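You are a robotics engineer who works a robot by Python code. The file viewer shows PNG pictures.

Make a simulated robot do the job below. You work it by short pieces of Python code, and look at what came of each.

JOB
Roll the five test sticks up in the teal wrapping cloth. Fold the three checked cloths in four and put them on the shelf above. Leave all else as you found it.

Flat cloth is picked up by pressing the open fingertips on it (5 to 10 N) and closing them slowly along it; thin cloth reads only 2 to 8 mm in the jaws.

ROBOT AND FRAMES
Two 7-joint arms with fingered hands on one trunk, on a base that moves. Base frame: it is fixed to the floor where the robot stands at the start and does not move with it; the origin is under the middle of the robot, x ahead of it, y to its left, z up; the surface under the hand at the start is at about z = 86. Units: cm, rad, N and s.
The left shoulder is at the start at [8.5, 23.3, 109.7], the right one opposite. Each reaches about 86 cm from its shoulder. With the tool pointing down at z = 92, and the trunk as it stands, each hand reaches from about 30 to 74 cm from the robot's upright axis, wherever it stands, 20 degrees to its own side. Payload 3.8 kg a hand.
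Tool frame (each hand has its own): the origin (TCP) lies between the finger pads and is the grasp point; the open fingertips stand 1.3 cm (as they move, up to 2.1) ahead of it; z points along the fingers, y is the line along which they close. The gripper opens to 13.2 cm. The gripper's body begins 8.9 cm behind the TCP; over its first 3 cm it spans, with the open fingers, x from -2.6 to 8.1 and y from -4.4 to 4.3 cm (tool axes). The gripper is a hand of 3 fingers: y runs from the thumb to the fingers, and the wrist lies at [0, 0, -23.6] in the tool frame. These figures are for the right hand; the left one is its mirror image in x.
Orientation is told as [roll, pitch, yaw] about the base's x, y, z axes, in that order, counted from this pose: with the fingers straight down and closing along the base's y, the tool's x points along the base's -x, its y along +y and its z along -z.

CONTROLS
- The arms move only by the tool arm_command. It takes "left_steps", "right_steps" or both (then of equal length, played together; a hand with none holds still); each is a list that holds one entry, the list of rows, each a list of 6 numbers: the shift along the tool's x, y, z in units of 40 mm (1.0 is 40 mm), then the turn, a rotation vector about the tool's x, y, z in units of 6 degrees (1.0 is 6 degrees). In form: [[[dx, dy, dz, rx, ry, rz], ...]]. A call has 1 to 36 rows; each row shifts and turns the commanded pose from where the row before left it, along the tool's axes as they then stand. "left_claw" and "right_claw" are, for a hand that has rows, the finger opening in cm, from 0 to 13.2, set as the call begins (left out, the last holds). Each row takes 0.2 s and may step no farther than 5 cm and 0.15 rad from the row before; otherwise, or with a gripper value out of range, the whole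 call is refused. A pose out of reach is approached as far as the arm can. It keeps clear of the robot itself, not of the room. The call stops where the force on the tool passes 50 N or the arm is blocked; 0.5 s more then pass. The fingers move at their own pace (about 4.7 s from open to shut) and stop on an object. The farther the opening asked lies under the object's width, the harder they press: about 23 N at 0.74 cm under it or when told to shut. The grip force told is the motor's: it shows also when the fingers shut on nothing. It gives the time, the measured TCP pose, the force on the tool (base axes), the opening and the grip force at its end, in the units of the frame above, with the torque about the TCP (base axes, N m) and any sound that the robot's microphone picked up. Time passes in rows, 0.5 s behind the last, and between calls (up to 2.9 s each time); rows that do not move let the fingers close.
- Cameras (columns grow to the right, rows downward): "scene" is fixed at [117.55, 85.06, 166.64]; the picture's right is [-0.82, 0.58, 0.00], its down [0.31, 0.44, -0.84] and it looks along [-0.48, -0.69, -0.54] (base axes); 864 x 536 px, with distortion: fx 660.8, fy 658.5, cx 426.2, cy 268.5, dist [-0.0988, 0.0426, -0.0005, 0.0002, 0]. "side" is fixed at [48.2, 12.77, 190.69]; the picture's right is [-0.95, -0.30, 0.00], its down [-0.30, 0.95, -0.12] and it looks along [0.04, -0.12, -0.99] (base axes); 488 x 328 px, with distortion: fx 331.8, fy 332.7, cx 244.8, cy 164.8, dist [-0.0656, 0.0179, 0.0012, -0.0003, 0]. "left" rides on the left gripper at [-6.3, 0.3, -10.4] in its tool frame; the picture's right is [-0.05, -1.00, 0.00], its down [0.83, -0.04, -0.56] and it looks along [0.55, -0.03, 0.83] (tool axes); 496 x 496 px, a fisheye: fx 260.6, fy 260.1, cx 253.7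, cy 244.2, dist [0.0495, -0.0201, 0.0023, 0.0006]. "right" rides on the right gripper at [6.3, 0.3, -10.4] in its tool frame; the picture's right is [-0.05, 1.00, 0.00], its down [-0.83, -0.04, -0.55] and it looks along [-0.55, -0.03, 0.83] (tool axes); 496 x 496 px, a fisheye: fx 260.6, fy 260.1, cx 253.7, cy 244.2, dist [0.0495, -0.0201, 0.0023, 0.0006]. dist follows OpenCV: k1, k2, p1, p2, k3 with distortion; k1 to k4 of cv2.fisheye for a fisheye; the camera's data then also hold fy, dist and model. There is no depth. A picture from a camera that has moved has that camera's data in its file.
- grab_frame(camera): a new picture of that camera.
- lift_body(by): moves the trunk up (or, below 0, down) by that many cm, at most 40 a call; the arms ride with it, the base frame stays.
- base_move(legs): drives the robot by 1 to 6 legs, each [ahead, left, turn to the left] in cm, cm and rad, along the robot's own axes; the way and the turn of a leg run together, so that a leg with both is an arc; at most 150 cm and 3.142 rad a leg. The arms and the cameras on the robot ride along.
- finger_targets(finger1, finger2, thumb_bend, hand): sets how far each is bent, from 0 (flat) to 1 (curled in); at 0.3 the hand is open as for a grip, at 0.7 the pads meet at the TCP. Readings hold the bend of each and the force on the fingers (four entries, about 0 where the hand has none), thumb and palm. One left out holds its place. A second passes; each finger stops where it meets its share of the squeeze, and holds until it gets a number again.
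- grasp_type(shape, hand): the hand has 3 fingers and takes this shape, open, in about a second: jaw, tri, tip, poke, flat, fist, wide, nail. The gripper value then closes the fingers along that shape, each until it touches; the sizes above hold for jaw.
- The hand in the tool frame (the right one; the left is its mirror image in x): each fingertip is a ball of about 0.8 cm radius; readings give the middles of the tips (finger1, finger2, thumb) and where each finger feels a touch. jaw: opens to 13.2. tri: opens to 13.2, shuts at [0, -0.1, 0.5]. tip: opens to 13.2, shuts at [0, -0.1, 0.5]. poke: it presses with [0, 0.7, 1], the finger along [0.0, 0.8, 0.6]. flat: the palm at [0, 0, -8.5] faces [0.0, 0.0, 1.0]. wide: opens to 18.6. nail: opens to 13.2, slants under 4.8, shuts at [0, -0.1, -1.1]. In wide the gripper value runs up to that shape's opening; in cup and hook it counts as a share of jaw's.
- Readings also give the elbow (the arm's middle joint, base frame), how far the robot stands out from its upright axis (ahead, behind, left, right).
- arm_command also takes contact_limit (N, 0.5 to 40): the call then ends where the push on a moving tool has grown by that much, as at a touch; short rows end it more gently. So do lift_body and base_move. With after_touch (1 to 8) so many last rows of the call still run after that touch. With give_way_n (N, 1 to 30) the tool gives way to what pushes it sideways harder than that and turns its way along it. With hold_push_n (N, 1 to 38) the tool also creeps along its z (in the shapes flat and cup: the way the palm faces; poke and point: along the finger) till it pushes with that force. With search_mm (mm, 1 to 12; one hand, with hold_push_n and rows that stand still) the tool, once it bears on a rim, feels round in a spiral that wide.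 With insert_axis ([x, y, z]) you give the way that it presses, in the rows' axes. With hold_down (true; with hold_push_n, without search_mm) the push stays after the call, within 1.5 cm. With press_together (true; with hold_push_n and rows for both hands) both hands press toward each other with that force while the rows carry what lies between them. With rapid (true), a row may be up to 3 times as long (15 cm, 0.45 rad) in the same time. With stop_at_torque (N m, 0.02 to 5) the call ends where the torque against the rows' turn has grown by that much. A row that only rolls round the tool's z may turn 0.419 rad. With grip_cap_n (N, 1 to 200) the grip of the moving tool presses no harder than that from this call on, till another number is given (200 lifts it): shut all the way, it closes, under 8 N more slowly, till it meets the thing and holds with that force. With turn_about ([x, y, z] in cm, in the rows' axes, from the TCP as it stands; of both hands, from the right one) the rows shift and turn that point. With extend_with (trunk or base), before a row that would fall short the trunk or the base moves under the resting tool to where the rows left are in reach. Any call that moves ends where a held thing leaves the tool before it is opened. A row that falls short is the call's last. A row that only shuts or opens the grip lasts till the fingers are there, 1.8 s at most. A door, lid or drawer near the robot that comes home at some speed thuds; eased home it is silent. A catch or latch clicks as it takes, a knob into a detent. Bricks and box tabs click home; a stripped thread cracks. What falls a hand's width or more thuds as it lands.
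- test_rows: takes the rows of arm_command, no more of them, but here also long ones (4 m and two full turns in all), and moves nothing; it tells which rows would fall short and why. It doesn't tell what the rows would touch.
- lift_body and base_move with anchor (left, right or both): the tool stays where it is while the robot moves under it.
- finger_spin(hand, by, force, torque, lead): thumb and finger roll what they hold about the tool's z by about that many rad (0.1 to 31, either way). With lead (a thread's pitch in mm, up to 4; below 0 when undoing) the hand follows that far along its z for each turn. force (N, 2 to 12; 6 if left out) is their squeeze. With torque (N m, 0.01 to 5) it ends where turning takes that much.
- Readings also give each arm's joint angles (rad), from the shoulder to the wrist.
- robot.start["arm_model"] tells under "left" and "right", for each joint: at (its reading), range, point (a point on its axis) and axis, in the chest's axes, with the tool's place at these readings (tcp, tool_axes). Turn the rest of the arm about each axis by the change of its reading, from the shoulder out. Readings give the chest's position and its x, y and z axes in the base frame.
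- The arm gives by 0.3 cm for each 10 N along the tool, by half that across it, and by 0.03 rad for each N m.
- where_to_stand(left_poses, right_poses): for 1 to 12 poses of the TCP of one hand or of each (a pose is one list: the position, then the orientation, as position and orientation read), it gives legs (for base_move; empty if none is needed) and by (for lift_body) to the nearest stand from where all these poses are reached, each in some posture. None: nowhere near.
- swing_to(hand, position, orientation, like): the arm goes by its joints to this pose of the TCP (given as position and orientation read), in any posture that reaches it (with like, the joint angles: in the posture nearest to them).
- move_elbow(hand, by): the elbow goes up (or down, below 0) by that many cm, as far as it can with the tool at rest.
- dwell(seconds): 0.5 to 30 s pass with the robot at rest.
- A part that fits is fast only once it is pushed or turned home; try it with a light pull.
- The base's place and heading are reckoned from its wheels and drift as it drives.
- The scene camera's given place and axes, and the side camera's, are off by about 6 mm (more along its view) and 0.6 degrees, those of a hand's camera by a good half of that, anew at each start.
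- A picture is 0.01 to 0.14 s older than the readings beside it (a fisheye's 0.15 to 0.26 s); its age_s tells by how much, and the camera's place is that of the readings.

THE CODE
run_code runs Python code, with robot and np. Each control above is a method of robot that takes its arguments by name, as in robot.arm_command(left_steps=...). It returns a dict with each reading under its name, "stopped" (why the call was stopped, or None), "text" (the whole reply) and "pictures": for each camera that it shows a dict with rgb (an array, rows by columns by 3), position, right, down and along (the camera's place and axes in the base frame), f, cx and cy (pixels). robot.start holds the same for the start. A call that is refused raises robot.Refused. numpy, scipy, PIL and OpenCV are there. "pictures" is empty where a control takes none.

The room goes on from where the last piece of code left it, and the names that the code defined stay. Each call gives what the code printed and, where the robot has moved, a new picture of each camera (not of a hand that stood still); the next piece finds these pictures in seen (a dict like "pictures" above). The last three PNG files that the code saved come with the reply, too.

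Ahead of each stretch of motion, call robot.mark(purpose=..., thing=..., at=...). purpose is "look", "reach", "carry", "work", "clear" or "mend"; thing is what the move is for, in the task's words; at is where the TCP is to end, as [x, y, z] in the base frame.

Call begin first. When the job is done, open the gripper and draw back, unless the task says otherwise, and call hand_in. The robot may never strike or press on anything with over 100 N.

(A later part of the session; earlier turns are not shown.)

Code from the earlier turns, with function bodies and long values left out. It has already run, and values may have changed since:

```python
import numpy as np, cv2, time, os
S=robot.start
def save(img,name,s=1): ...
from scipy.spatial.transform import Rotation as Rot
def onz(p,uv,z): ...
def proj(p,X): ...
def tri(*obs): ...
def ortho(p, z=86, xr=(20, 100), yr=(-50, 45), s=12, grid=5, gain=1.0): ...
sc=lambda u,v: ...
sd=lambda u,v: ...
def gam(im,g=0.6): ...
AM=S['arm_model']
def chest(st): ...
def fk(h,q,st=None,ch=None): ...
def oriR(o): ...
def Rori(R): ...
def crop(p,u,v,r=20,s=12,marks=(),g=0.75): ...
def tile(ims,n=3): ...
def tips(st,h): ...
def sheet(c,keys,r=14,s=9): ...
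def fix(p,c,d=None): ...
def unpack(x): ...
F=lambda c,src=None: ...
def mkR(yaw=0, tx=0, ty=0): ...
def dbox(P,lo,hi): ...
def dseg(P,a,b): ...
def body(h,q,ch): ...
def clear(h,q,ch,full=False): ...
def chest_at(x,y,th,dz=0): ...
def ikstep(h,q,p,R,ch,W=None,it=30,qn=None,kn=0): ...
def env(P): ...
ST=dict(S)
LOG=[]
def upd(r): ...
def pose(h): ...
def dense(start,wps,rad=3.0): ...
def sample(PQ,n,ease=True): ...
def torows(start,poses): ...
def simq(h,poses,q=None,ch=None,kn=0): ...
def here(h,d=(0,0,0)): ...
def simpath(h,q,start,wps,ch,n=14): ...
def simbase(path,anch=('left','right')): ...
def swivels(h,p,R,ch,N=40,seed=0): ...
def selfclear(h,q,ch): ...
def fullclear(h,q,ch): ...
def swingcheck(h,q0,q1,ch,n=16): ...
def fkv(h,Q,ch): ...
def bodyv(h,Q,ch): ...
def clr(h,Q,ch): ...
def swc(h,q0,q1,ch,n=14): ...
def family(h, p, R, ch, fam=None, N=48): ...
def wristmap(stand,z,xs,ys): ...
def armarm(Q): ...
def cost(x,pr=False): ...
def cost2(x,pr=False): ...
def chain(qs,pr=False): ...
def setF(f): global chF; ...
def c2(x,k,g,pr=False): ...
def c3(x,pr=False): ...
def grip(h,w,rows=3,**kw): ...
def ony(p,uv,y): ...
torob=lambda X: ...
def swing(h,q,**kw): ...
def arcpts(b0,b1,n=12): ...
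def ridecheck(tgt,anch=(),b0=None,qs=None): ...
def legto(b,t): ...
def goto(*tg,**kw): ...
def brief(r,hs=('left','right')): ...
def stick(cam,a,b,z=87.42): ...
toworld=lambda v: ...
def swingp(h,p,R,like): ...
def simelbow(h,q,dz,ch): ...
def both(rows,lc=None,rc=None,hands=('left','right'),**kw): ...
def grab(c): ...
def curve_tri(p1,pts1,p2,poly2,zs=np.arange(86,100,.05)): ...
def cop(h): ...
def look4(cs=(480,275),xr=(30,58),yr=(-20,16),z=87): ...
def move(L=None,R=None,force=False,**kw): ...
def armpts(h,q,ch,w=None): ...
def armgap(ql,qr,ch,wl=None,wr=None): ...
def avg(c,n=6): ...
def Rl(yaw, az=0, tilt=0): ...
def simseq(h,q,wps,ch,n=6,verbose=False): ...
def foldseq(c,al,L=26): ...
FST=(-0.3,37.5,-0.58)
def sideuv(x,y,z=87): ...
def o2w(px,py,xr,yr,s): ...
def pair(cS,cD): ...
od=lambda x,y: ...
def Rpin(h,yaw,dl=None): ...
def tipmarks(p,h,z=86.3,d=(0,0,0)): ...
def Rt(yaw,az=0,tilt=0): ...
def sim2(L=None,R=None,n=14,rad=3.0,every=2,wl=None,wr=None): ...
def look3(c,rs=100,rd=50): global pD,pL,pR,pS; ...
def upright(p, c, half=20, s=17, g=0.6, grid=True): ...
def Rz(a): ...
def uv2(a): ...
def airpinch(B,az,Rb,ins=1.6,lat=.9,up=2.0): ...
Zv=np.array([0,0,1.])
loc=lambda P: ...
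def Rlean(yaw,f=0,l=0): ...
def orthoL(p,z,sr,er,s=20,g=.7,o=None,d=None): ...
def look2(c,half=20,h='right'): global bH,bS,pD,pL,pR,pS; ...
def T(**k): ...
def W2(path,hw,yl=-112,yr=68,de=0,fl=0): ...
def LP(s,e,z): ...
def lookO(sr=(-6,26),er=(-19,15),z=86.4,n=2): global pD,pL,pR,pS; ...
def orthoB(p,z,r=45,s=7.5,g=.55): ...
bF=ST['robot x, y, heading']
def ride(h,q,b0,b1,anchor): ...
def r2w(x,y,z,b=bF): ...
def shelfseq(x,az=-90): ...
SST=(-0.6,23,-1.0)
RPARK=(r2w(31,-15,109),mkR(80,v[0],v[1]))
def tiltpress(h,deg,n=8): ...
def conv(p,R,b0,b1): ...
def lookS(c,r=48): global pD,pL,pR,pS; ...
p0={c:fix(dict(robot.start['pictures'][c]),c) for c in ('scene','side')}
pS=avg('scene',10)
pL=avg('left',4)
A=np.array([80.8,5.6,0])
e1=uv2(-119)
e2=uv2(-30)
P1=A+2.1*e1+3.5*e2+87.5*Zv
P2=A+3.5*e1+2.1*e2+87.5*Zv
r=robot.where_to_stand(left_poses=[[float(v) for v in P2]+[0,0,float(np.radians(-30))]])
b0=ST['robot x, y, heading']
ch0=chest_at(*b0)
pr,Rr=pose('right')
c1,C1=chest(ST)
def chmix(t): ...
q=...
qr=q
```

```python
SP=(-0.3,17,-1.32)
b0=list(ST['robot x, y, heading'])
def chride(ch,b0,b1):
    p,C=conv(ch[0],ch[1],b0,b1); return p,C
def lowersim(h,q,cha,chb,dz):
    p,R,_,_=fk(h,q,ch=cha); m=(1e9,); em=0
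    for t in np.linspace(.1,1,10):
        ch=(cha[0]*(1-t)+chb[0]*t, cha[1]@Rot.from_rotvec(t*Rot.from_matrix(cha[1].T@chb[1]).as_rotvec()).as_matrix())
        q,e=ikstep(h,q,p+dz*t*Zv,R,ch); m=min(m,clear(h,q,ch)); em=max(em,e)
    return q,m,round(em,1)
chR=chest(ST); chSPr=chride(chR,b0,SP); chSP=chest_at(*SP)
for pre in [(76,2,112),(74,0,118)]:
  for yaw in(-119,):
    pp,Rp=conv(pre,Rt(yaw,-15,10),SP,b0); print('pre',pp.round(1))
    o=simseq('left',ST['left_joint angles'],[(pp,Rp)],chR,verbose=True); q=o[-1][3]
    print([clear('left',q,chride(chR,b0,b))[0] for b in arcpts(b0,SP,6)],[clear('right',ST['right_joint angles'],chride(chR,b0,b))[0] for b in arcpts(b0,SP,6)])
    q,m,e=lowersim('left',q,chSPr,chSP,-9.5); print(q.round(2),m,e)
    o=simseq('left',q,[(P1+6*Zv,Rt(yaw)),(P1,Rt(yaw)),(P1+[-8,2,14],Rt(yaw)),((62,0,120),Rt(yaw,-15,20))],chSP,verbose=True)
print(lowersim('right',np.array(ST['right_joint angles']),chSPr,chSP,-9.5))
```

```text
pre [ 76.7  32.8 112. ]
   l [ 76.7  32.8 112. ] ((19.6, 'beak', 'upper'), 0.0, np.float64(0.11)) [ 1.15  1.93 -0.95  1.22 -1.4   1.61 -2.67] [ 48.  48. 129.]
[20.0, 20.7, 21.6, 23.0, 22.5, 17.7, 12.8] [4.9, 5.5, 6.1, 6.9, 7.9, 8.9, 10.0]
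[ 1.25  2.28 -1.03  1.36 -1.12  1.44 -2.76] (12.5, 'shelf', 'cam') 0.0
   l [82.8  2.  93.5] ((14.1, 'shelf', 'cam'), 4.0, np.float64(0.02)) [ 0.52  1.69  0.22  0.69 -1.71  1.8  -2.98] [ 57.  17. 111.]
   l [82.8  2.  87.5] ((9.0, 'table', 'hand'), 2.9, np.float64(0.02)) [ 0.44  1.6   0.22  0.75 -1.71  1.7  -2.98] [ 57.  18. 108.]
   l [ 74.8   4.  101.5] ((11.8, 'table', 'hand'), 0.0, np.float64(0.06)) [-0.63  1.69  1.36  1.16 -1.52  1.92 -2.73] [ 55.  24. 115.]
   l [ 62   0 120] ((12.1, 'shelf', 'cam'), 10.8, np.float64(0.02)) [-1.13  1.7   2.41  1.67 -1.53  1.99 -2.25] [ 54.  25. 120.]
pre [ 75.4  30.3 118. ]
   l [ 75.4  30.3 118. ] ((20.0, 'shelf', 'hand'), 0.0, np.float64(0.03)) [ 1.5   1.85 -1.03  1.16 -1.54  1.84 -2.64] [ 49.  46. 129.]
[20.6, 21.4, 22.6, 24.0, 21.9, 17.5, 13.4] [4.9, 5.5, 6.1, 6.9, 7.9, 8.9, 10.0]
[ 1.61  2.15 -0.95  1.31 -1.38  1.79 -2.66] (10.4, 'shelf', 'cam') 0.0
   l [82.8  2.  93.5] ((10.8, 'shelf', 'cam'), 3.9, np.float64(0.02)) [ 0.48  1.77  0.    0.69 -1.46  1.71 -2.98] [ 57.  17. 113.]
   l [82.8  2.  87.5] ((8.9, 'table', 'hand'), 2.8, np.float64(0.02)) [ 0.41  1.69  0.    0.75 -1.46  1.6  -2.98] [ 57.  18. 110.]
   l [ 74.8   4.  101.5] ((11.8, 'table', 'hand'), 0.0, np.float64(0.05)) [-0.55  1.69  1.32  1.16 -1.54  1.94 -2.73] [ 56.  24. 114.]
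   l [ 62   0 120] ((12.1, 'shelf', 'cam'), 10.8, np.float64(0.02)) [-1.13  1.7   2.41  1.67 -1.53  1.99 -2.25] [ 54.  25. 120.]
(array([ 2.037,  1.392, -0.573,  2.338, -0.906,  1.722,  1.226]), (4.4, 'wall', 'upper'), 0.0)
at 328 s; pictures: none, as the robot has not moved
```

```python
for SP in [(-0.3,17,-1.32),(-0.3,19,-1.25)]:
  chSPr=chride(chR,b0,SP); chSP=chest_at(*SP)
  for pre in [(76,2,110)]:
    yaw=61
    pp,Rp=conv(pre,Rt(yaw,-15,12),SP,b0); print(SP,'pre',pp.round(1))
    o=simseq('left',ST['left_joint angles'],[(pp,Rp)],chR,verbose=True); q=o[-1][3]
    q,m,e=lowersim('left',q,chSPr,chSP,-9.5); print(q.round(2),m,e)
    o=simseq('left',q,[(P1+6*Zv,Rt(yaw)),(P1,Rt(yaw)),(P1+[-8,2,14],Rt(yaw,-15,8)),((66,0,118),Rt(yaw,-15,25))],chSP,verbose=True)
    q=o[-1][3]; p_,R_,_,_=fk('left',q,ch=chest_at(*FST)); print('at F',p_.round(1),ride('left',q,SP,FST,False))
    o=simseq('left',q,[(LP(-2,8,120),Rt(68,-50,25)),(LP(-6,11.6,113),Rlean(68,30,0)),(LP(19.5,11.6,95.5),Rlean(68,28,0)),(LP(-4,11.6,89.4),Rlean(68,43,0))],chest_at(*FST),verbose=True)
    print(lowersim('right',np.array(ST['right_joint angles']),chSPr,chSP,-9.5))
for l in LOG[-60:]:
    h,q0_,PS,q1_,c0_,c1_=l; p_,R_=PS[-1]; zt=R_[:,2]
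    print(h[0],p_.round(1),'tilt',round(np.degrees(np.arccos(-zt[2]))),'az',round(np.degrees(np.arctan2(zt[1],zt[0]))),'yaz',round(np.degrees(np.arctan2(R_[1,1],R_[0,1]))),np.round(q1_,2),len(PS))
```

```text
0, np.float64(0.5)) [ 1.13  1.85 -1.15  0.78 -1.03  1.42  0.07] [ 57.  16. 114.]
   l [ 74.8   4.  101.5] ((11.8, 'table', 'hand'), 0.0, np.float64(0.21)) [ 1.14  2.36 -1.07  1.41 -0.98  1.36  0.33] [ 50.  25. 126.]
   l [ 66   0 118] ((15.2, 'table', 'upper'), 0.0, np.float64(0.03)) [ 1.22  2.53 -0.59  1.65 -1.16  1.59  0.67] [ 45.  28. 129.]
at F [ 60.1  69.7 118. ] (array([ 1.217,  2.531, -0.59 ,  1.646, -1.16 ,  1.587,  0.669]), np.float64(13.0), np.float64(2.53), 0)
   l [ 46.1  20.7 120. ] ((13.9, 'frz', 'upper'), 6.3, np.float64(0.02)) [-0.29  2.55  1.53  1.56 -1.12  1.56  1.27] [ 41.  58. 129.]
   l [ 43.8  25.5 113. ] ((14.7, 'beak', 'upper'), 3.3, np.float64(0.02)) [-0.33  2.55  1.57  1.98 -1.29  1.63  1.52] [ 42.  58. 129.]
   l [67.4 16.  95.5] ((8.1, 'beak', 'upper'), 22.6, np.float64(0.02)) [-1.02  2.55  1.66  1.34 -1.77  1.29  1.17] [ 48.  57. 117.]
   l [45.6 24.8 89.4] ((6.4, 'beak', 'fore'), 16.3, np.float64(0.02)) [-1.11  2.55  1.6   2.41 -2.24  1.64  2.05] [ 48.  57. 115.]
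(array([ 2.037,  1.392, -0.573,  2.338, -0.906,  1.722,  1.226]), (4.4, 'wall', 'upper'), 0.0)
(-0.3, 19, -1.25) pre [ 77.7  25.5 110. ]
   l [ 77.7  25.5 110. ] ((19.3, 'beak', 'upper'), 0.0, np.float64(0.41)) [ 1.28  1.77 -1.01  1.21 -1.51  1.6   0.53] [ 50.  44. 127.]
[ 1.34  2.11 -0.96  1.39 -1.3   1.48  0.51] (15.5, 'table', 'upper') 0.0
   l [82.8  2.  93.5] ((15.0, 'table', 'hand'), 0.0, np.float64(0.3)) [ 1.46  1.67 -0.94  0.6  -1.5   1.71  0.09] [ 57.  16. 113.]
   l [82.8  2.  87.5] ((9.0, 'table', 'hand'), 0.0, np.float64(0.38)) [ 1.26  1.66 -0.94  0.68 -1.36  1.55  0.12] [ 57.  17. 111.]
   l [ 74.8   4.  101.5] ((11.8, 'table', 'hand'), 0.0, np.float64(0.39)) [ 1.18  2.17 -0.86  1.37 -1.17  1.5   0.45] [ 52.  28. 123.]
   l [ 66   0 118] ((15.1, 'table', 'upper'), 0.0, np.float64(0.27)) [ 1.08  2.3  -0.27  1.58 -1.3   1.73  0.77] [ 49.  29. 127.]
at F [ 63.5  63.8 118. ] (array([ 1.082,  2.3  , -0.271,  1.582, -1.301,  1.728,  0.768]), np.float64(11.8), np.float64(2.3), 0)
   l [ 46.1  20.7 120. ] ((13.9, 'frz', 'upper'), 6.6, np.float64(0.02)) [-0.39  2.55  1.67  1.55 -1.18  1.62  1.3 ] [ 42.  58. 128.]
   l [ 43.8  25.5 113. ] ((13.9, 'beak', 'upper'), 3.5, np.float64(0.02)) [-0.33  2.55  1.57  1.98 -1.29  1.63  1.52] [ 42.  58. 129.]
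   l [67.4 16.  95.5] ((8.1, 'beak', 'upper'), 22.6, np.float64(0.02)) [-1.02  2.55  1.66  1.34 -1.77  1.29  1.17] [ 48.  57. 117.]
   l [45.6 24.8 89.4] ((6.4, 'beak', 'fore'), 16.3, np.float64(0.02)) [-1.11  2.55  1.6   2.41 -2.24  1.64  2.05] [ 48.  57. 115.]
(array([ 2.037,  1.392, -0.573,  2.338, -0.906,  1.722,  1.226]), (3.9, 'wall', 'upper'), 0.0)
l [53. 12. 96.] tilt 7 az -63 yaz -176 [ 2.12  0.84 -1.28  1.48 -1.43  1.58  1.66] 5
r [52.  -3.5 93.5] tilt 13 az -27 yaz -175 [ 1.89  0.8  -1.01  1.44 -1.82  1.7   0.48] 5
l [51.  11.  96.5] tilt 7 az -74 yaz -177 [ 2.14  0.83 -1.29  1.51 -1.41  1.56  1.68] 13
r [ 15.  -1. 103.] tilt 10 az 0 yaz -150 [ 1.48  1.11 -0.26  2.51 -1.44  2.01  0.78] 13
l [45.4 -2.2 91.3] tilt 11 az -90 yaz -178 [ 2.13  0.44 -1.32  1.18 -1.47  1.42  1.7 ] 6
l [45.4 -2.8 87.7] tilt 11 az -90 yaz -178 [ 2.09  0.41 -1.35  1.17 -1.52  1.36  1.7 ] 4
l [45.  -2.9 90.3] tilt 11 az -90 yaz -178 [ 2.12  0.41 -1.33  1.16 -1.48  1.41  1.7 ] 4
l [ 25.2 -13.5  94.6] tilt 12 az -90 yaz 178 [ 2.36 -0.07 -1.28  0.85 -1.45  1.43  1.86] 11
l [ 24.9 -13.3  96.8] tilt 12 az -90 yaz 178 [ 2.4  -0.07 -1.25  0.83 -1.43  1.47  1.85] 3
l [ 30.8 -13.5  89.2] tilt 12 az -90 yaz 178 [ 2.25 -0.05 -1.34  0.79 -1.49  1.37  1.73] 9
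l [ 31.1 -13.5  87.8] tilt 12 az -90 yaz 178 [ 2.22 -0.05 -1.35  0.78 -1.49  1.35  1.72] 3
l [36.  0. 97.] tilt 4 az -90 yaz 175 [ 2.27  0.4  -1.28  1.35 -1.37  1.59  1.83] 7
l [66.2 19.8 92.5] tilt 1 az -125 yaz -125 [ 2.05  0.91 -1.38  1.01 -1.41  1.63  2.1 ] 12
l [65.8 20.3 87.8] tilt 1 az -125 yaz -125 [ 1.97  0.94 -1.39  1.1  -1.44  1.53  2.13] 4
l [ 53.  15. 120.] tilt 42 az -50 yaz -159 [ 2.4   1.17 -1.13  1.76 -1.59  1.52  2.02] 15
r [ 36.   6. 103.] tilt 50 az 30 yaz 120 [ 1.89  1.5  -1.09  2.25 -1.39  0.76  1.74] 15
l [ 50.   22.5 118. ] tilt 25 az -45 yaz 7 [ 2.37  1.2  -1.02  1.76 -1.37  1.83 -1.35] 26
r [ 40.   9. 103.] tilt 47 az 35 yaz 125 [ 1.97  1.3  -1.14  2.1  -1.38  0.85  1.69] 26
l [ 49.5  17.5 117.3] tilt 27 az -17 yaz 39 [ 2.57  0.99 -1.31  1.63 -1.45  1.84 -0.75] 7
r [47.9 11.8 99.1] tilt 48 az 27 yaz 117 [ 1.99  1.04 -1.24  1.96 -1.73  0.82  2.02] 7
r [52.  13.9 97.8] tilt 48 az 27 yaz 117 [ 1.99  0.9  -1.26  1.82 -1.78  0.81  2.01] 5
l [ 48.5  21.2 113. ] tilt 28 az -22 yaz -85 [ 2.45  1.13 -1.22  1.91 -1.46  1.8  -2.68] 18
r [ 41.5   3.8 113. ] tilt 30 az -22 yaz 158 [ 2.48  1.03 -1.31  1.78 -1.48  1.54  1.13] 18
l [64.3 15.  95. ] tilt 28 az -5 yaz -77 [ 2.18  0.94 -1.53  1.48 -1.79  1.46 -2.83] 16
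r [57.2 -2.7 95. ] tilt 28 az -10 yaz 157 [ 2.13  0.74 -1.42  1.21 -1.63  1.17  0.79] 16
l [ 50.  19. 102.] tilt 48 az -75 yaz 15 [ 1.97  1.55 -1.21  2.27 -1.71  0.85 -0.95] 16
r [ 53.   4. 122.] tilt 42 az -22 yaz 158 [ 2.58  0.75 -1.34  1.26 -1.64  1.48  0.92] 16
l [ 44.5  12.5 101. ] tilt 50 az -48 yaz 42 [ 2.12  1.04 -1.26  2.33 -2.17  1.49  0.  ] 8
r [ 49.5   2.  119.7] tilt 22 az -22 yaz 126 [ 2.56  0.7  -1.32  1.   -1.42  1.72  1.23] 8
l [ 48.1   5.8 100. ] tilt 46 az -35 yaz 55 [ 2.15  0.78 -1.32  1.93 -2.15  1.57  0.03] 8
l [49.6  5.5 99.1] tilt 46 az -35 yaz 55 [ 2.13  0.79 -1.33  1.91 -2.17  1.54  0.  ] 2
l [ 47.   22.9 113. ] tilt 24 az -31 yaz -21 [ 2.43  1.21 -1.16  1.95 -1.36  1.77 -1.63] 14
r [ 39.2   3.6 113. ] tilt 22 az -12 yaz 157 [ 2.44  1.06 -1.23  1.72 -1.33  1.61  1.06] 14
l [ 46.9  23.9 112.5] tilt 22 az -27 yaz -22 [ 2.42  1.21 -1.17  1.95 -1.34  1.8  -1.64] 3
r [ 38.4   3.  112.5] tilt 14 az -14 yaz 158 [ 2.44  1.02 -1.25  1.62 -1.26  1.71  1.01] 3
l [65.6 16.7 95. ] tilt 27 az -22 yaz -22 [ 2.07  1.07 -1.39  1.56 -1.8   1.38 -1.96] 13
r [56.9 -4.9 95. ] tilt 27 az -22 yaz 158 [ 2.15  0.72 -1.44  1.18 -1.69  1.23  0.79] 13
l [ 43.8  25.6 113.5] tilt 24 az -22 yaz -22 [ 2.55  1.22 -1.23  2.04 -1.26  1.81 -1.55] 12
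r [ 35.1   3.9 113.5] tilt 6 az -22 yaz 138 [ 2.48  1.   -1.27  1.57 -1.13  1.84  1.36] 12
l [67.5 16.  95.8] tilt 27 az -22 yaz -22 [ 2.11  1.04 -1.45  1.46 -1.76  1.34 -2.02] 18
r [58.7 -5.7 95.5] tilt 30 az -22 yaz 149 [ 2.14  0.69 -1.43  1.12 -1.72  1.19  0.9 ] 18
l [50.2 20.3 89.6] tilt 42 az -14 yaz -9 [ 2.08  0.98 -1.56  2.26 -2.17  1.68 -0.97] 11
r [48.1 -2.7 89.6] tilt 44 az -27 yaz 166 [ 2.08  0.98 -1.61  1.94 -2.28  1.16  1.4 ] 11
l [49.4 20.7 89.3] tilt 42 az -14 yaz -8 [ 2.07  0.97 -1.56  2.28 -2.18  1.7  -0.94] 2
r [47.8 -3.  89.3] tilt 44 az -27 yaz 165 [ 2.08  0.99 -1.62  1.94 -2.28  1.14  1.41] 2
l [48.7 21.8 98. ] tilt 20 az -22 yaz -9 [ 2.19  1.17 -1.32  2.09 -1.58  1.59 -1.33] 6
r [ 37.    0.6 100. ] tilt 25 az -22 yaz 162 [ 2.33  1.2  -1.46  2.09 -1.57  1.35  1.16] 6
l [52.3  7.3 90.8] tilt 1 az 83 yaz 83 [ 2.11  0.61 -1.4   1.09 -1.42  1.6  -0.18] 14
r [ 17.5   8.1 109. ] tilt 16 az 27 yaz 169 [ 2.51  1.57 -1.16  2.36 -0.85  1.51  1.05] 14
l [52.3  7.6 88. ] tilt 1 az 83 yaz 83 [ 2.07  0.62 -1.41  1.14 -1.44  1.54 -0.16] 3
l [ 49.7  30.3 117. ] tilt 30 az -61 yaz 110 [ 2.34  1.58 -1.03  2.   -1.2   1.61  0.45] 15
l [ 62.5 -25.  134.2] tilt 66 az -91 yaz 84 [ 2.37  1.06 -0.92  0.62 -1.36  1.24 -0.45] 14
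l [ 62.5 -20.3 123. ] tilt 52 az -93 yaz 87 [ 2.17  1.26 -0.96  1.   -1.32  1.34 -0.31] 14
l [ 61.6 -30.8 133.6] tilt 70 az -84 yaz 71 [ 2.34  0.99 -0.96  0.68 -1.49  1.04 -0.39] 7
l [ 56.  -27.5 130. ] tilt 60 az -88 yaz 82 [ 2.34  1.11 -1.05  0.98 -1.44  1.19 -0.14] 7
l [ 56.8 -20.2 127. ] tilt 54 az -93 yaz 87 [ 2.26  1.3  -1.    1.18 -1.31  1.31 -0.12] 6
l [ 58.6 -17.5 122.4] tilt 60 az -93 yaz 87 [ 2.04  1.5  -0.94  1.43 -1.23  1.07 -0.13] 4
l [ 64.5 -30.  134.3] tilt 72 az -74 yaz 58 [ 1.8   0.88 -0.88  0.76 -1.72  0.8  -0.38] 7
l [ 64.3 -20.2 123. ] tilt 53 az -90 yaz 85 [ 1.61  1.07 -0.81  0.91 -1.41  1.16 -0.46] 14
l [ 64.3  -9.  126.5] tilt 48 az -90 yaz 86 [ 1.55  1.36 -0.75  1.19 -1.32  1.32 -0.36] 8
at 328 s; pictures: none, as the robot has not moved
```

```python
print(np.array(AM['left']['range']).round(2).tolist())
def selfmotion(h,q,ch,steps=400,d=.02):
    p,R,_,_=fk(h,q,ch=ch); lo,hi=np.array(AM[h]['range']).T; out=[]
    for sg in(1,-1):
        qq=np.array(q); prev=None; L=[]
        for i in range(steps):
            t,_,pts,ax=fk(h,qq,ch=ch); J=np.vstack([np.cross(ax,t-pts).T/30,ax.T]); n=np.linalg.svd(J)[2][-1]
            if prev is None: n=n*sg*np.sign(n[2])
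            elif n@prev<0: n=-n
            prev=n; qq,e=ikstep(h,qq+n*d,p,R,ch)
            if e>.2 or (qq<lo+.08).any() or (qq>hi-.08).any(): break
            L.append(qq)
        out=out+L if sg==1 else L[::-1]+out
    return out
P1=A+2.0*e1+3.3*e2+87.5*Zv
for SP in [(-0.3,19.5,-1.17)]:
    chSP=chest_at(*SP); print(SP,clear('right',qr,chSP),fk('left',qr,ch=chSP)[3][0].round(2))
    for yaw,q0_ in((61,[1.26,1.66,-0.94,0.68,-1.36,1.55,0.12]),):
        q,e=ikstep('left',np.array(q0_),P1,Rt(yaw),chSP); q,e=ikstep('left',q,P1,Rt(yaw),chSP); print(q.round(2),e)
        sm=selfmotion('left',q,chSP)
        for qq in sm[::20]:
            o=simseq('left',qq,[(P1+[-5,0,10],Rt(yaw,-20,8)),((66,-2,118),Rt(yaw,-30,30)),((48,-6,122),Rt(yaw,-70,35))],chSP)
            print(qq.round(2),fk('left',qq,ch=chSP)[2][3].round(0),'->',[x[3][1].round(2) for x in o],o[-1][3].round(2),max(x[1] for x in o))
```

```text
[[-1.15, 2.97], [-0.4, 2.57], [-2.57, 2.57], [0.03, 2.51], [-2.86, 2.86], [-2.01, 2.01], [-3.0, 3.0]]
(-0.3, 19.5, -1.17) (1.8, 'wall', 'upper') [-0.93 -0.25 -0.27]
[ 1.45  1.51 -0.95  0.6  -1.52  1.61  0.12] 1.993465191549578e-08
[ 2.1   1.47 -2.48  0.59 -0.6   1.35 -0.03] [ 56.  14. 115.] -> [np.float64(1.83), np.float64(1.89), np.float64(1.84)] [ 2.94  1.84 -1.54  1.97 -1.28  1.78  1.42] 0.0
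[ 1.99  1.52 -2.18  0.6  -0.81  1.39  0.03] [ 56.  15. 115.] -> [np.float64(1.86), np.float64(1.89), np.float64(1.84)] [ 2.94  1.84 -1.54  1.97 -1.28  1.78  1.42] 0.0
[ 1.86  1.54 -1.86  0.61 -1.01  1.44  0.07] [ 56.  16. 113.] -> [np.float64(1.87), np.float64(1.89), np.float64(1.84)] [ 2.75  1.84 -1.33  1.97 -1.28  1.79  1.43] 0.0
[ 1.71  1.55 -1.54  0.61 -1.18  1.49  0.1 ] [ 57.  17. 112.] -> [np.float64(1.87), np.float64(1.89), np.float64(1.83)] [ 2.42  1.83 -0.97  1.96 -1.28  1.83  1.44] 0.0
[ 1.56  1.54 -1.22  0.6  -1.36  1.55  0.12] [ 57.  17. 111.] -> [np.float64(1.86), np.float64(1.88), np.float64(1.79)] [ 2.11  1.79 -0.62  1.95 -1.29  1.88  1.45] 0.0
[ 1.42  1.51 -0.89  0.6  -1.56  1.62  0.12] [ 57.  17. 110.] -> [np.float64(1.85), np.float64(1.84), np.float64(1.71)] [ 1.89  1.71 -0.32  1.93 -1.34  1.97  1.48] 0.0
[ 1.33  1.46 -0.58  0.59 -1.78  1.69  0.11] [ 57.  17. 108.] -> [np.float64(1.79), np.float64(2.17), np.float64(2.19)] [ 0.99  2.19  0.24  1.87 -1.06  1.54  1.3 ] 0.0
[ 1.27  1.39 -0.28  0.59 -2.02  1.77  0.09] [ 57.  16. 107.] -> [np.float64(1.63), np.float64(2.07), np.float64(2.12)] [ 0.87  2.12  0.42  1.86 -1.12  1.62  1.34] 0.0
[ 1.25  1.32 -0.01  0.59 -2.29  1.83  0.04] [ 57.  16. 105.] -> [np.float64(1.5), np.float64(1.87), np.float64(1.75)] [ 1.98  1.75 -0.45  1.94 -1.31  1.92  1.47] 0.0
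[ 1.26  1.24  0.25  0.59 -2.57  1.89 -0.02] [ 56.  14. 104.] -> [np.float64(1.53), np.float64(1.87), np.float64(1.75)] [ 1.98  1.75 -0.45  1.94 -1.31  1.92  1.47] 0.0
at 328 s; pictures: none, as the robot has not moved
```

```python
ch=chest_at(*SST)
for q4 in (.05,.2,.3,.4,.5,.6,.7):
    t,R_,pts,_=fk('left',np.array([1.5,1.5,-1,q4,-1.5,1.6,0]),ch=ch); print(q4,np.linalg.norm(t-23.6*R_[:,2]-pts[1]).round(2),end='; ')
print()
for SP in [(-0.3,21,-1.10),(-0.3,20,-1.15),(-0.3,22.4,-1.05)]:
    chSP=chest_at(*SP); q=np.array([1.7,1.5,-1.3,0.6,-1.3,1.55,0.12])
    for _ in range(3): q,e=ikstep('left',q,P1,Rt(61),chSP)
    print(SP,clear('right',qr,chSP),q.round(2),round(e,2))
    o=simseq('left',q,[(P1+[-2,-2,6],Rt(61,-20,3)),((72,-6,108),Rt(61,-25,15)),((60,-7,120),Rt(61,-35,28)),((50,-2,122),Rt(61,-50,35))],chSP,verbose=True)
    q=o[-1][3]; print('  anchor',ride('left',q,SP,FST,True))
```

```text
0.05 62.13; 0.2 62.28; 0.3 62.19; 0.4 61.94; 0.5 61.54; 0.6 60.98; 0.7 60.28; 
(-0.3, 21, -1.1) (1.4, 'wall', 'upper') [ 1.74  1.3  -1.35  0.32 -1.39  1.58  0.02] 0.0
   l [80.7  0.2 93.5] ((12.0, 'table', 'hand'), 0.0, np.float64(0.39)) [ 1.84  1.46 -1.35  0.69 -1.44  1.61  0.25] [ 56.  19. 114.]
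   l [ 72  -6 108] ((8.8, 'shelf', 'hand'), 0.0, np.float64(0.24)) [ 2.14  1.56 -1.27  1.19 -1.6   1.77  0.69] [ 55.  22. 119.]
   l [ 60  -7 120] ((9.0, 'shelf', 'hand'), 0.0, np.float64(0.05)) [ 2.38  1.58 -1.15  1.58 -1.61  1.95  1.06] [ 54.  23. 123.]
   l [ 50  -2 122] ((14.3, 'shelf', 'hand'), 0.0, np.float64(0.05)) [ 2.47  1.72 -1.01  1.98 -1.4   1.95  1.4 ] [ 54.  28. 123.]
  anchor (array([ 2.534,  0.534, -1.168,  0.912, -1.663,  1.585,  1.037]), np.float64(12.4), np.float64(1.72), 0.0)
(-0.3, 20, -1.15) (1.8, 'wall', 'upper') [ 1.65  1.49 -1.33  0.55 -1.32  1.55  0.1 ] 0.0
   l [80.7  0.2 93.5] ((12.0, 'table', 'hand'), 0.0, np.float64(0.41)) [ 1.78  1.6  -1.33  0.8  -1.4   1.6   0.27] [ 56.  19. 114.]
   l [ 72  -6 108] ((8.8, 'shelf', 'hand'), 0.0, np.float64(0.22)) [ 2.08  1.68 -1.21  1.27 -1.59  1.79  0.7 ] [ 55.  22. 119.]
   l [ 60  -7 120] ((9.0, 'shelf', 'hand'), 0.0, np.float64(0.06)) [ 2.49  1.69 -1.27  1.64 -1.58  1.95  1.07] [ 54.  23. 123.]
   l [ 50  -2 122] ((14.3, 'shelf', 'hand'), 0.0, np.float64(0.04)) [ 2.61  1.81 -1.14  2.02 -1.37  1.97  1.4 ] [ 54.  27. 122.]
  anchor (array([ 2.571,  0.549, -1.263,  0.913, -1.579,  1.541,  1.039]), np.float64(12.4), np.float64(1.81), 0.0)
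(-0.3, 22.4, -1.05) (1.5, 'wall', 'upper') [ 1.84  1.16 -1.6   0.19 -1.21  1.56 -0.01] 1.12
   l [80.7  0.2 93.5] ((12.0, 'table', 'hand'), 0.0, np.float64(0.39)) [ 1.99  1.29 -1.64  0.49 -1.27  1.58  0.18] [ 55.  17. 115.]
   l [ 72  -6 108] ((8.8, 'shelf', 'hand'), 0.0, np.float64(0.35)) [ 2.36  1.44 -1.62  1.09 -1.47  1.66  0.67] [ 54.  22. 122.]
   l [ 60  -7 120] ((9.0, 'shelf', 'hand'), 0.0, np.float64(0.21)) [ 2.63  1.49 -1.52  1.51 -1.53  1.8   1.06] [ 52.  25. 126.]
   l [ 50  -2 122] ((14.3, 'shelf', 'hand'), 0.0, np.float64(0.2)) [ 2.76  1.65 -1.41  1.93 -1.39  1.81  1.38] [ 52.  31. 125.]
  anchor (array([ 2.635,  0.564, -1.419,  0.914, -1.443,  1.469,  1.035]), np.float64(12.4), np.float64(1.65), 0.0)
at 328 s; pictures: none, as the robot has not moved
```

```python
SP=(-0.3,20.2,-1.14); chSPr=chride(chR,b0,SP); chSP=chest_at(*SP)
pr,Rr=pose('right'); A_=Rz(np.degrees(b0[2]))
for d,dy in [((0,0,0),0),((0,6,0),0),((3,8,0),0),((5,8,-3),10),((2,10,-4),15),((5,5,-6),0),((8,6,-4),0)]:
    p2=pr+A_@np.array(d,float); R2=Rz(dy)@Rr
    o=simseq('right',ST['right_joint angles'],[(p2,R2)],chR); q=o[-1][3]
    q2,m,e=lowersim('right',q,chSPr,chSP,-9.5)
    print(d,dy,o[-1][:3],'low',m,q2.round(2),fk('right',q2,ch=chSP)[0].round(1),'self',clr('right',q2[None],chSP)[1].round(1),'atF',fk('right',q2,ch=chest_at(*FST))[0].round(1),clear('right',q2,chest_at(*FST)))
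qq=np.array([2.51,1.57,-1.16,2.36,-0.85,1.51,1.05]); print(clear('right',qq,chSP),lowersim('right',qq,ch0,chR,9.5))
pp,Rp=conv((77,2,110),Rt(61,-15,14),SP,b0); print(pp)
o=simseq('left',ST['left_joint angles'],[(pp,Rp)],chR,verbose=True); q=o[-1][3]
q,m,e=lowersim('left',q,chSPr,chSP,-9.5); print(q.round(2),m,e)
o=simseq('left',q,[(P1+3*Zv,Rt(61)),(P1,Rt(61)),(P1+[-2,-2,6],Rt(61,-20,3)),((72,-6,108),Rt(61,-25,15)),((60,-7,120),Rt(61,-35,28)),((50,-2,122),Rt(61,-50,35))],chSP,verbose=True)
print(ride('left',o[-1][3],SP,FST,True))
```

```text
(0, 0, 0) 0 ((4.9, 'wall', 'upper'), 0.0, np.float64(0.3)) low (1.7, 'wall', 'upper') [ 2.04  1.39 -0.57  2.34 -0.91  1.72  1.23] [ -0.9 -13.8 109.1] self [9.3] atF [ 17.3   8.4 109.1] (10.9, 'wall', 'upper')
(0, 6, 0) 0 ((4.3, 'wall', 'upper'), 0.0, np.float64(0.31)) low (-0.0, 'wall', 'upper') [ 2.16  1.16 -0.68  2.3  -1.    1.71  1.41] [  4.6 -11.3 109.1] self [6.4] atF [ 20.6  13.4 109.1] (13.6, 'wall', 'upper')
(3, 8, 0) 0 ((4.1, 'wall', 'upper'), 0.0, np.float64(0.34)) low (-0.4, 'wall', 'upper') [ 2.15  1.08 -0.74  2.2  -1.09  1.73  1.36] [  7.7 -13.2 109.1] self [8.2] atF [ 24.2  13.4 109.1] (11.5, 'shelf', 'fore')
(5, 8, -3) 10 ((3.4, 'wall', 'upper'), 0.0, np.float64(0.34)) low (-1.3, 'wall', 'upper') [ 2.03  1.08 -0.74  2.2  -1.16  1.7   1.12] [  8.5 -15.  106.1] self [10.5] atF [ 25.9  12.3 106.1] (10.4, 'shelf', 'fore')
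(2, 10, -4) 15 ((3.5, 'wall', 'upper'), 0.0, np.float64(0.31)) low (-1.3, 'wall', 'upper') [ 2.05  1.02 -0.75  2.26 -1.15  1.67  1.16] [  9.  -11.5 105.1] self [7.6] atF [ 24.4  15.6 105.1] (9.7, 'shelf', 'fore')
(5, 5, -6) 0 ((3.2, 'wall', 'upper'), 0.0, np.float64(0.31)) low (-1.0, 'wall', 'upper') [ 1.95  1.19 -0.74  2.31 -1.2   1.65  1.25] [  5.8 -16.3 103.1] self [10.8] atF [ 24.2   9.8 103.1] (11.8, 'wall', 'upper')
(8, 6, -4) 0 ((3.3, 'wall', 'upper'), 0.0, np.float64(0.34)) low (-1.2, 'wall', 'upper') [ 1.99  1.14 -0.76  2.17 -1.22  1.7   1.18] [  7.9 -18.6 105.1] self [13.] atF [ 27.3   9.  105.1] (10.5, 'shelf', 'fore')
(6.3, 'wall', 'upper') (array([ 2.22 ,  1.478, -1.353,  2.238, -0.932,  1.409,  0.874]), (4.7, 'wall', 'upper'), 0.0)
[ 78.759  15.838 110.   ]
   l [ 78.8  15.8 110. ] ((19.2, 'shelf', 'hand'), 0.0, np.float64(0.38)) [ 1.44  1.53 -1.05  1.06 -1.65  1.63  0.5 ] [ 52.  37. 126.]
[ 1.54  1.84 -0.9   1.31 -1.54  1.61  0.56] (15.8, 'table', 'upper') 0.0
   l [82.7  2.2 90.5] ((12.0, 'table', 'hand'), 0.0, np.float64(0.33)) [ 1.63  1.43 -1.    0.47 -1.62  1.68  0.07] [ 56.  16. 111.]
   l [82.7  2.2 87.5] ((9.0, 'table', 'hand'), 0.0, np.float64(0.35)) [ 1.54  1.43 -0.98  0.51 -1.58  1.62  0.1 ] [ 57.  17. 110.]
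   l [80.7  0.2 93.5] ((12.0, 'table', 'hand'), 0.0, np.float64(0.32)) [ 1.6   1.54 -0.96  0.77 -1.59  1.69  0.28] [ 57.  19. 112.]
   l [ 72  -6 108] ((8.8, 'shelf', 'hand'), 0.0, np.float64(0.13)) [ 1.85  1.61 -0.87  1.25 -1.7   1.88  0.69] [ 56.  21. 117.]
   l [ 60  -7 120] ((9.0, 'shelf', 'hand'), 0.0, np.float64(0.02)) [ 2.35  1.65 -1.1   1.63 -1.61  1.99  1.07] [ 54.  22. 122.]
   l [ 50  -2 122] ((14.3, 'shelf', 'hand'), 0.0, np.float64(0.02)) [ 2.45  1.79 -0.96  2.   -1.38  1.99  1.4 ] [ 54.  27. 122.]
(array([ 2.525,  0.53 , -1.144,  0.911, -1.684,  1.596,  1.036]), np.float64(12.4), np.float64(1.79), 0.0)
at 328 s; pictures: none, as the robot has not moved
```

```python
for dz in (4,6,8):
    q=simelbow('right',ST['right_joint angles'],dz,chR); q2,m,e=lowersim('right',q,chSPr,chSP,-9.5); print(dz,q.round(2),clear('right',q,chR),q2.round(2),m)
robot.mark(purpose='reach',thing='purple checked cloth',at=[float(v) for v in P1.round(1)])
r=upd(robot.move_elbow(hand='right',by=5)); brief(r,('right',))
move(L=[(pp,Rp)],n=13,lc=3.8)
goto(SP)
```

```text
4 [ 1.98  1.43 -1.06  2.23 -0.97  1.51  0.94] (7.2, 'wall', 'upper') [ 2.27  1.51 -0.87  2.35 -0.87  1.59  1.12] (4.3, 'wall', 'upper')
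6 [ 2.14  1.47 -1.27  2.23 -0.94  1.43  0.89] (8.6, 'wall', 'upper') [ 2.43  1.56 -1.08  2.36 -0.85  1.53  1.07] (5.7, 'wall', 'upper')
8 [ 2.33  1.48 -1.5   2.23 -0.9   1.36  0.83] (10.2, 'wall', 'upper') [ 2.63  1.59 -1.31  2.36 -0.84  1.47  1.01] (7.2, 'wall', 'upper')
t 329.3 stopped: None
  right [  4.08 -11.27 118.57] [-12.6  -9.6  57.4] F [0.1, -0.2, -0.1] w 2.4 gf 0.0 elb [-31. -19. 135.] q [ 2.07  1.46 -1.18  2.23 -0.95  1.46  0.91] (8.0, 'wall', 'upper')
t 332.4 stopped: None
  left [ 78.76  15.85 110.05] [-13.6  -3.3  69.7] F [-0.6, -0.5, -0.1] w 3.57 gf 0.2 elb [ 52.  37. 126.] q [ 1.43  1.53 -1.01  1.06 -1.66  1.64  0.49] (20.1, 'beak', 'upper')
base [-0.33  20.58  -1.137] chest [-0.97, 21.68, 118.02]
t 334.0 stopped: None
  left [ 77.03   2.21 110.14] [-13.5  -3.5  61.3] F [-0.8, -0.2, -0.3] w 3.57 gf 0.0 elb [ 54.  27. 126.] q [ 1.43  1.52 -1.02  1.05 -1.67  1.64  0.49] (16.8, 'shelf', 'hand')
  right [ -0.86 -13.74 118.6 ] [-12.6  -9.6  49. ] F [-0.1, -0.2, -0.2] w 2.4 gf 0.1 elb [-36. -16. 135.] q [ 2.07  1.46 -1.18  2.23 -0.95  1.46  0.91] (10.4, 'wall', 'upper')
at 334 s; pictures: scene, right, left, side
```

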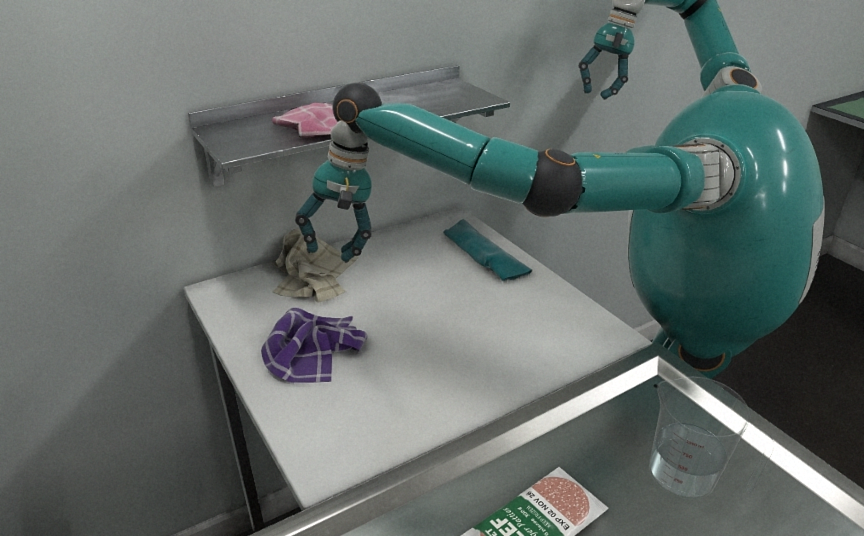

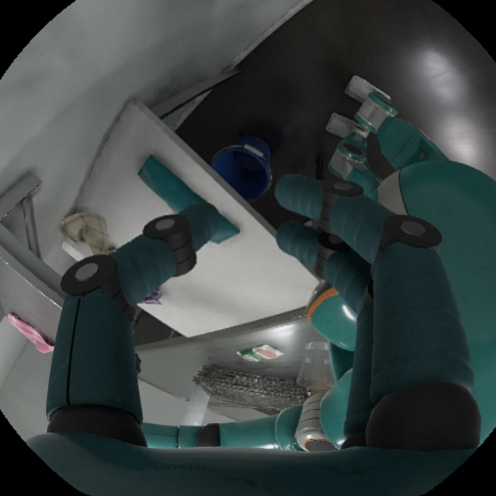

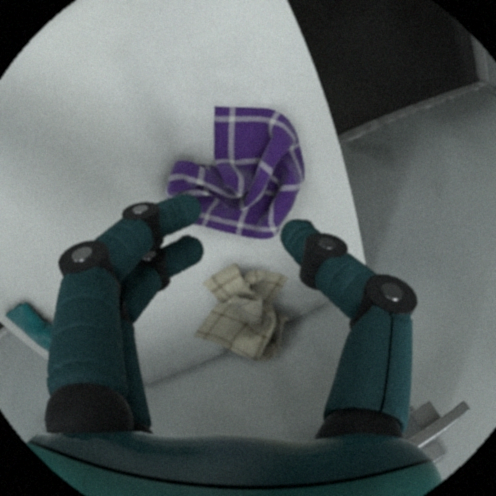

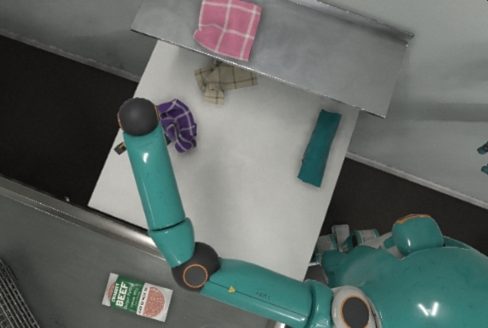

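```python
pR0=avg('right',10); pL0=avg('left',4)
r=upd(robot.lift_body(by=-9.5)); brief(r); print(ST['chest position'],chest_at(*ST['robot x, y, heading'])[0].round(2),ST['trunk travel left (down, up)'])
pL=avg('left',4); pR=avg('right',10); pS=avg('scene',4); pD=avg('side',3)
c=np.array([[64,-25,121.]])
save(tile([crop(pR0,*proj(pR0,c)[0],r=36,s=9,g=.7),crop(pR,*proj(pR,c)[0],r=36,s=9,g=.7),ortho(pL,86.3,(70,92),(-11,11),30,gain=1.3,grid=1),ortho(pL0,86.3,(70,92),(-11,11),30,gain=1.3,grid=1)],2),'a.png')
```

```text
t 335.7 stopped: None
  left [ 76.98   2.18 100.77] [-13.5  -3.5  61.1] F [-0.6, -1.0, -0.1] w 3.57 gf 0.1 elb [ 56.  28. 115.] q [ 1.28  1.77 -0.54  1.28 -1.62  1.7   0.55] (15.3, 'frz', 'upper')
  right [ -0.83 -13.75 109.16] [-12.6  -9.8  48.9] F [-0.2, -0.4, 0.0] w 2.4 gf 0.0 elb [-31. -26. 118.] q [ 2.    1.37 -0.53  2.33 -0.91  1.75  1.24] (1.4, 'wall', 'upper')
[1.28, 16.86, 108.19] [  1.31  17.02 108.17] [-38.2, 9.9]
at 336 s; pictures: scene, right, left, side, a.png
```

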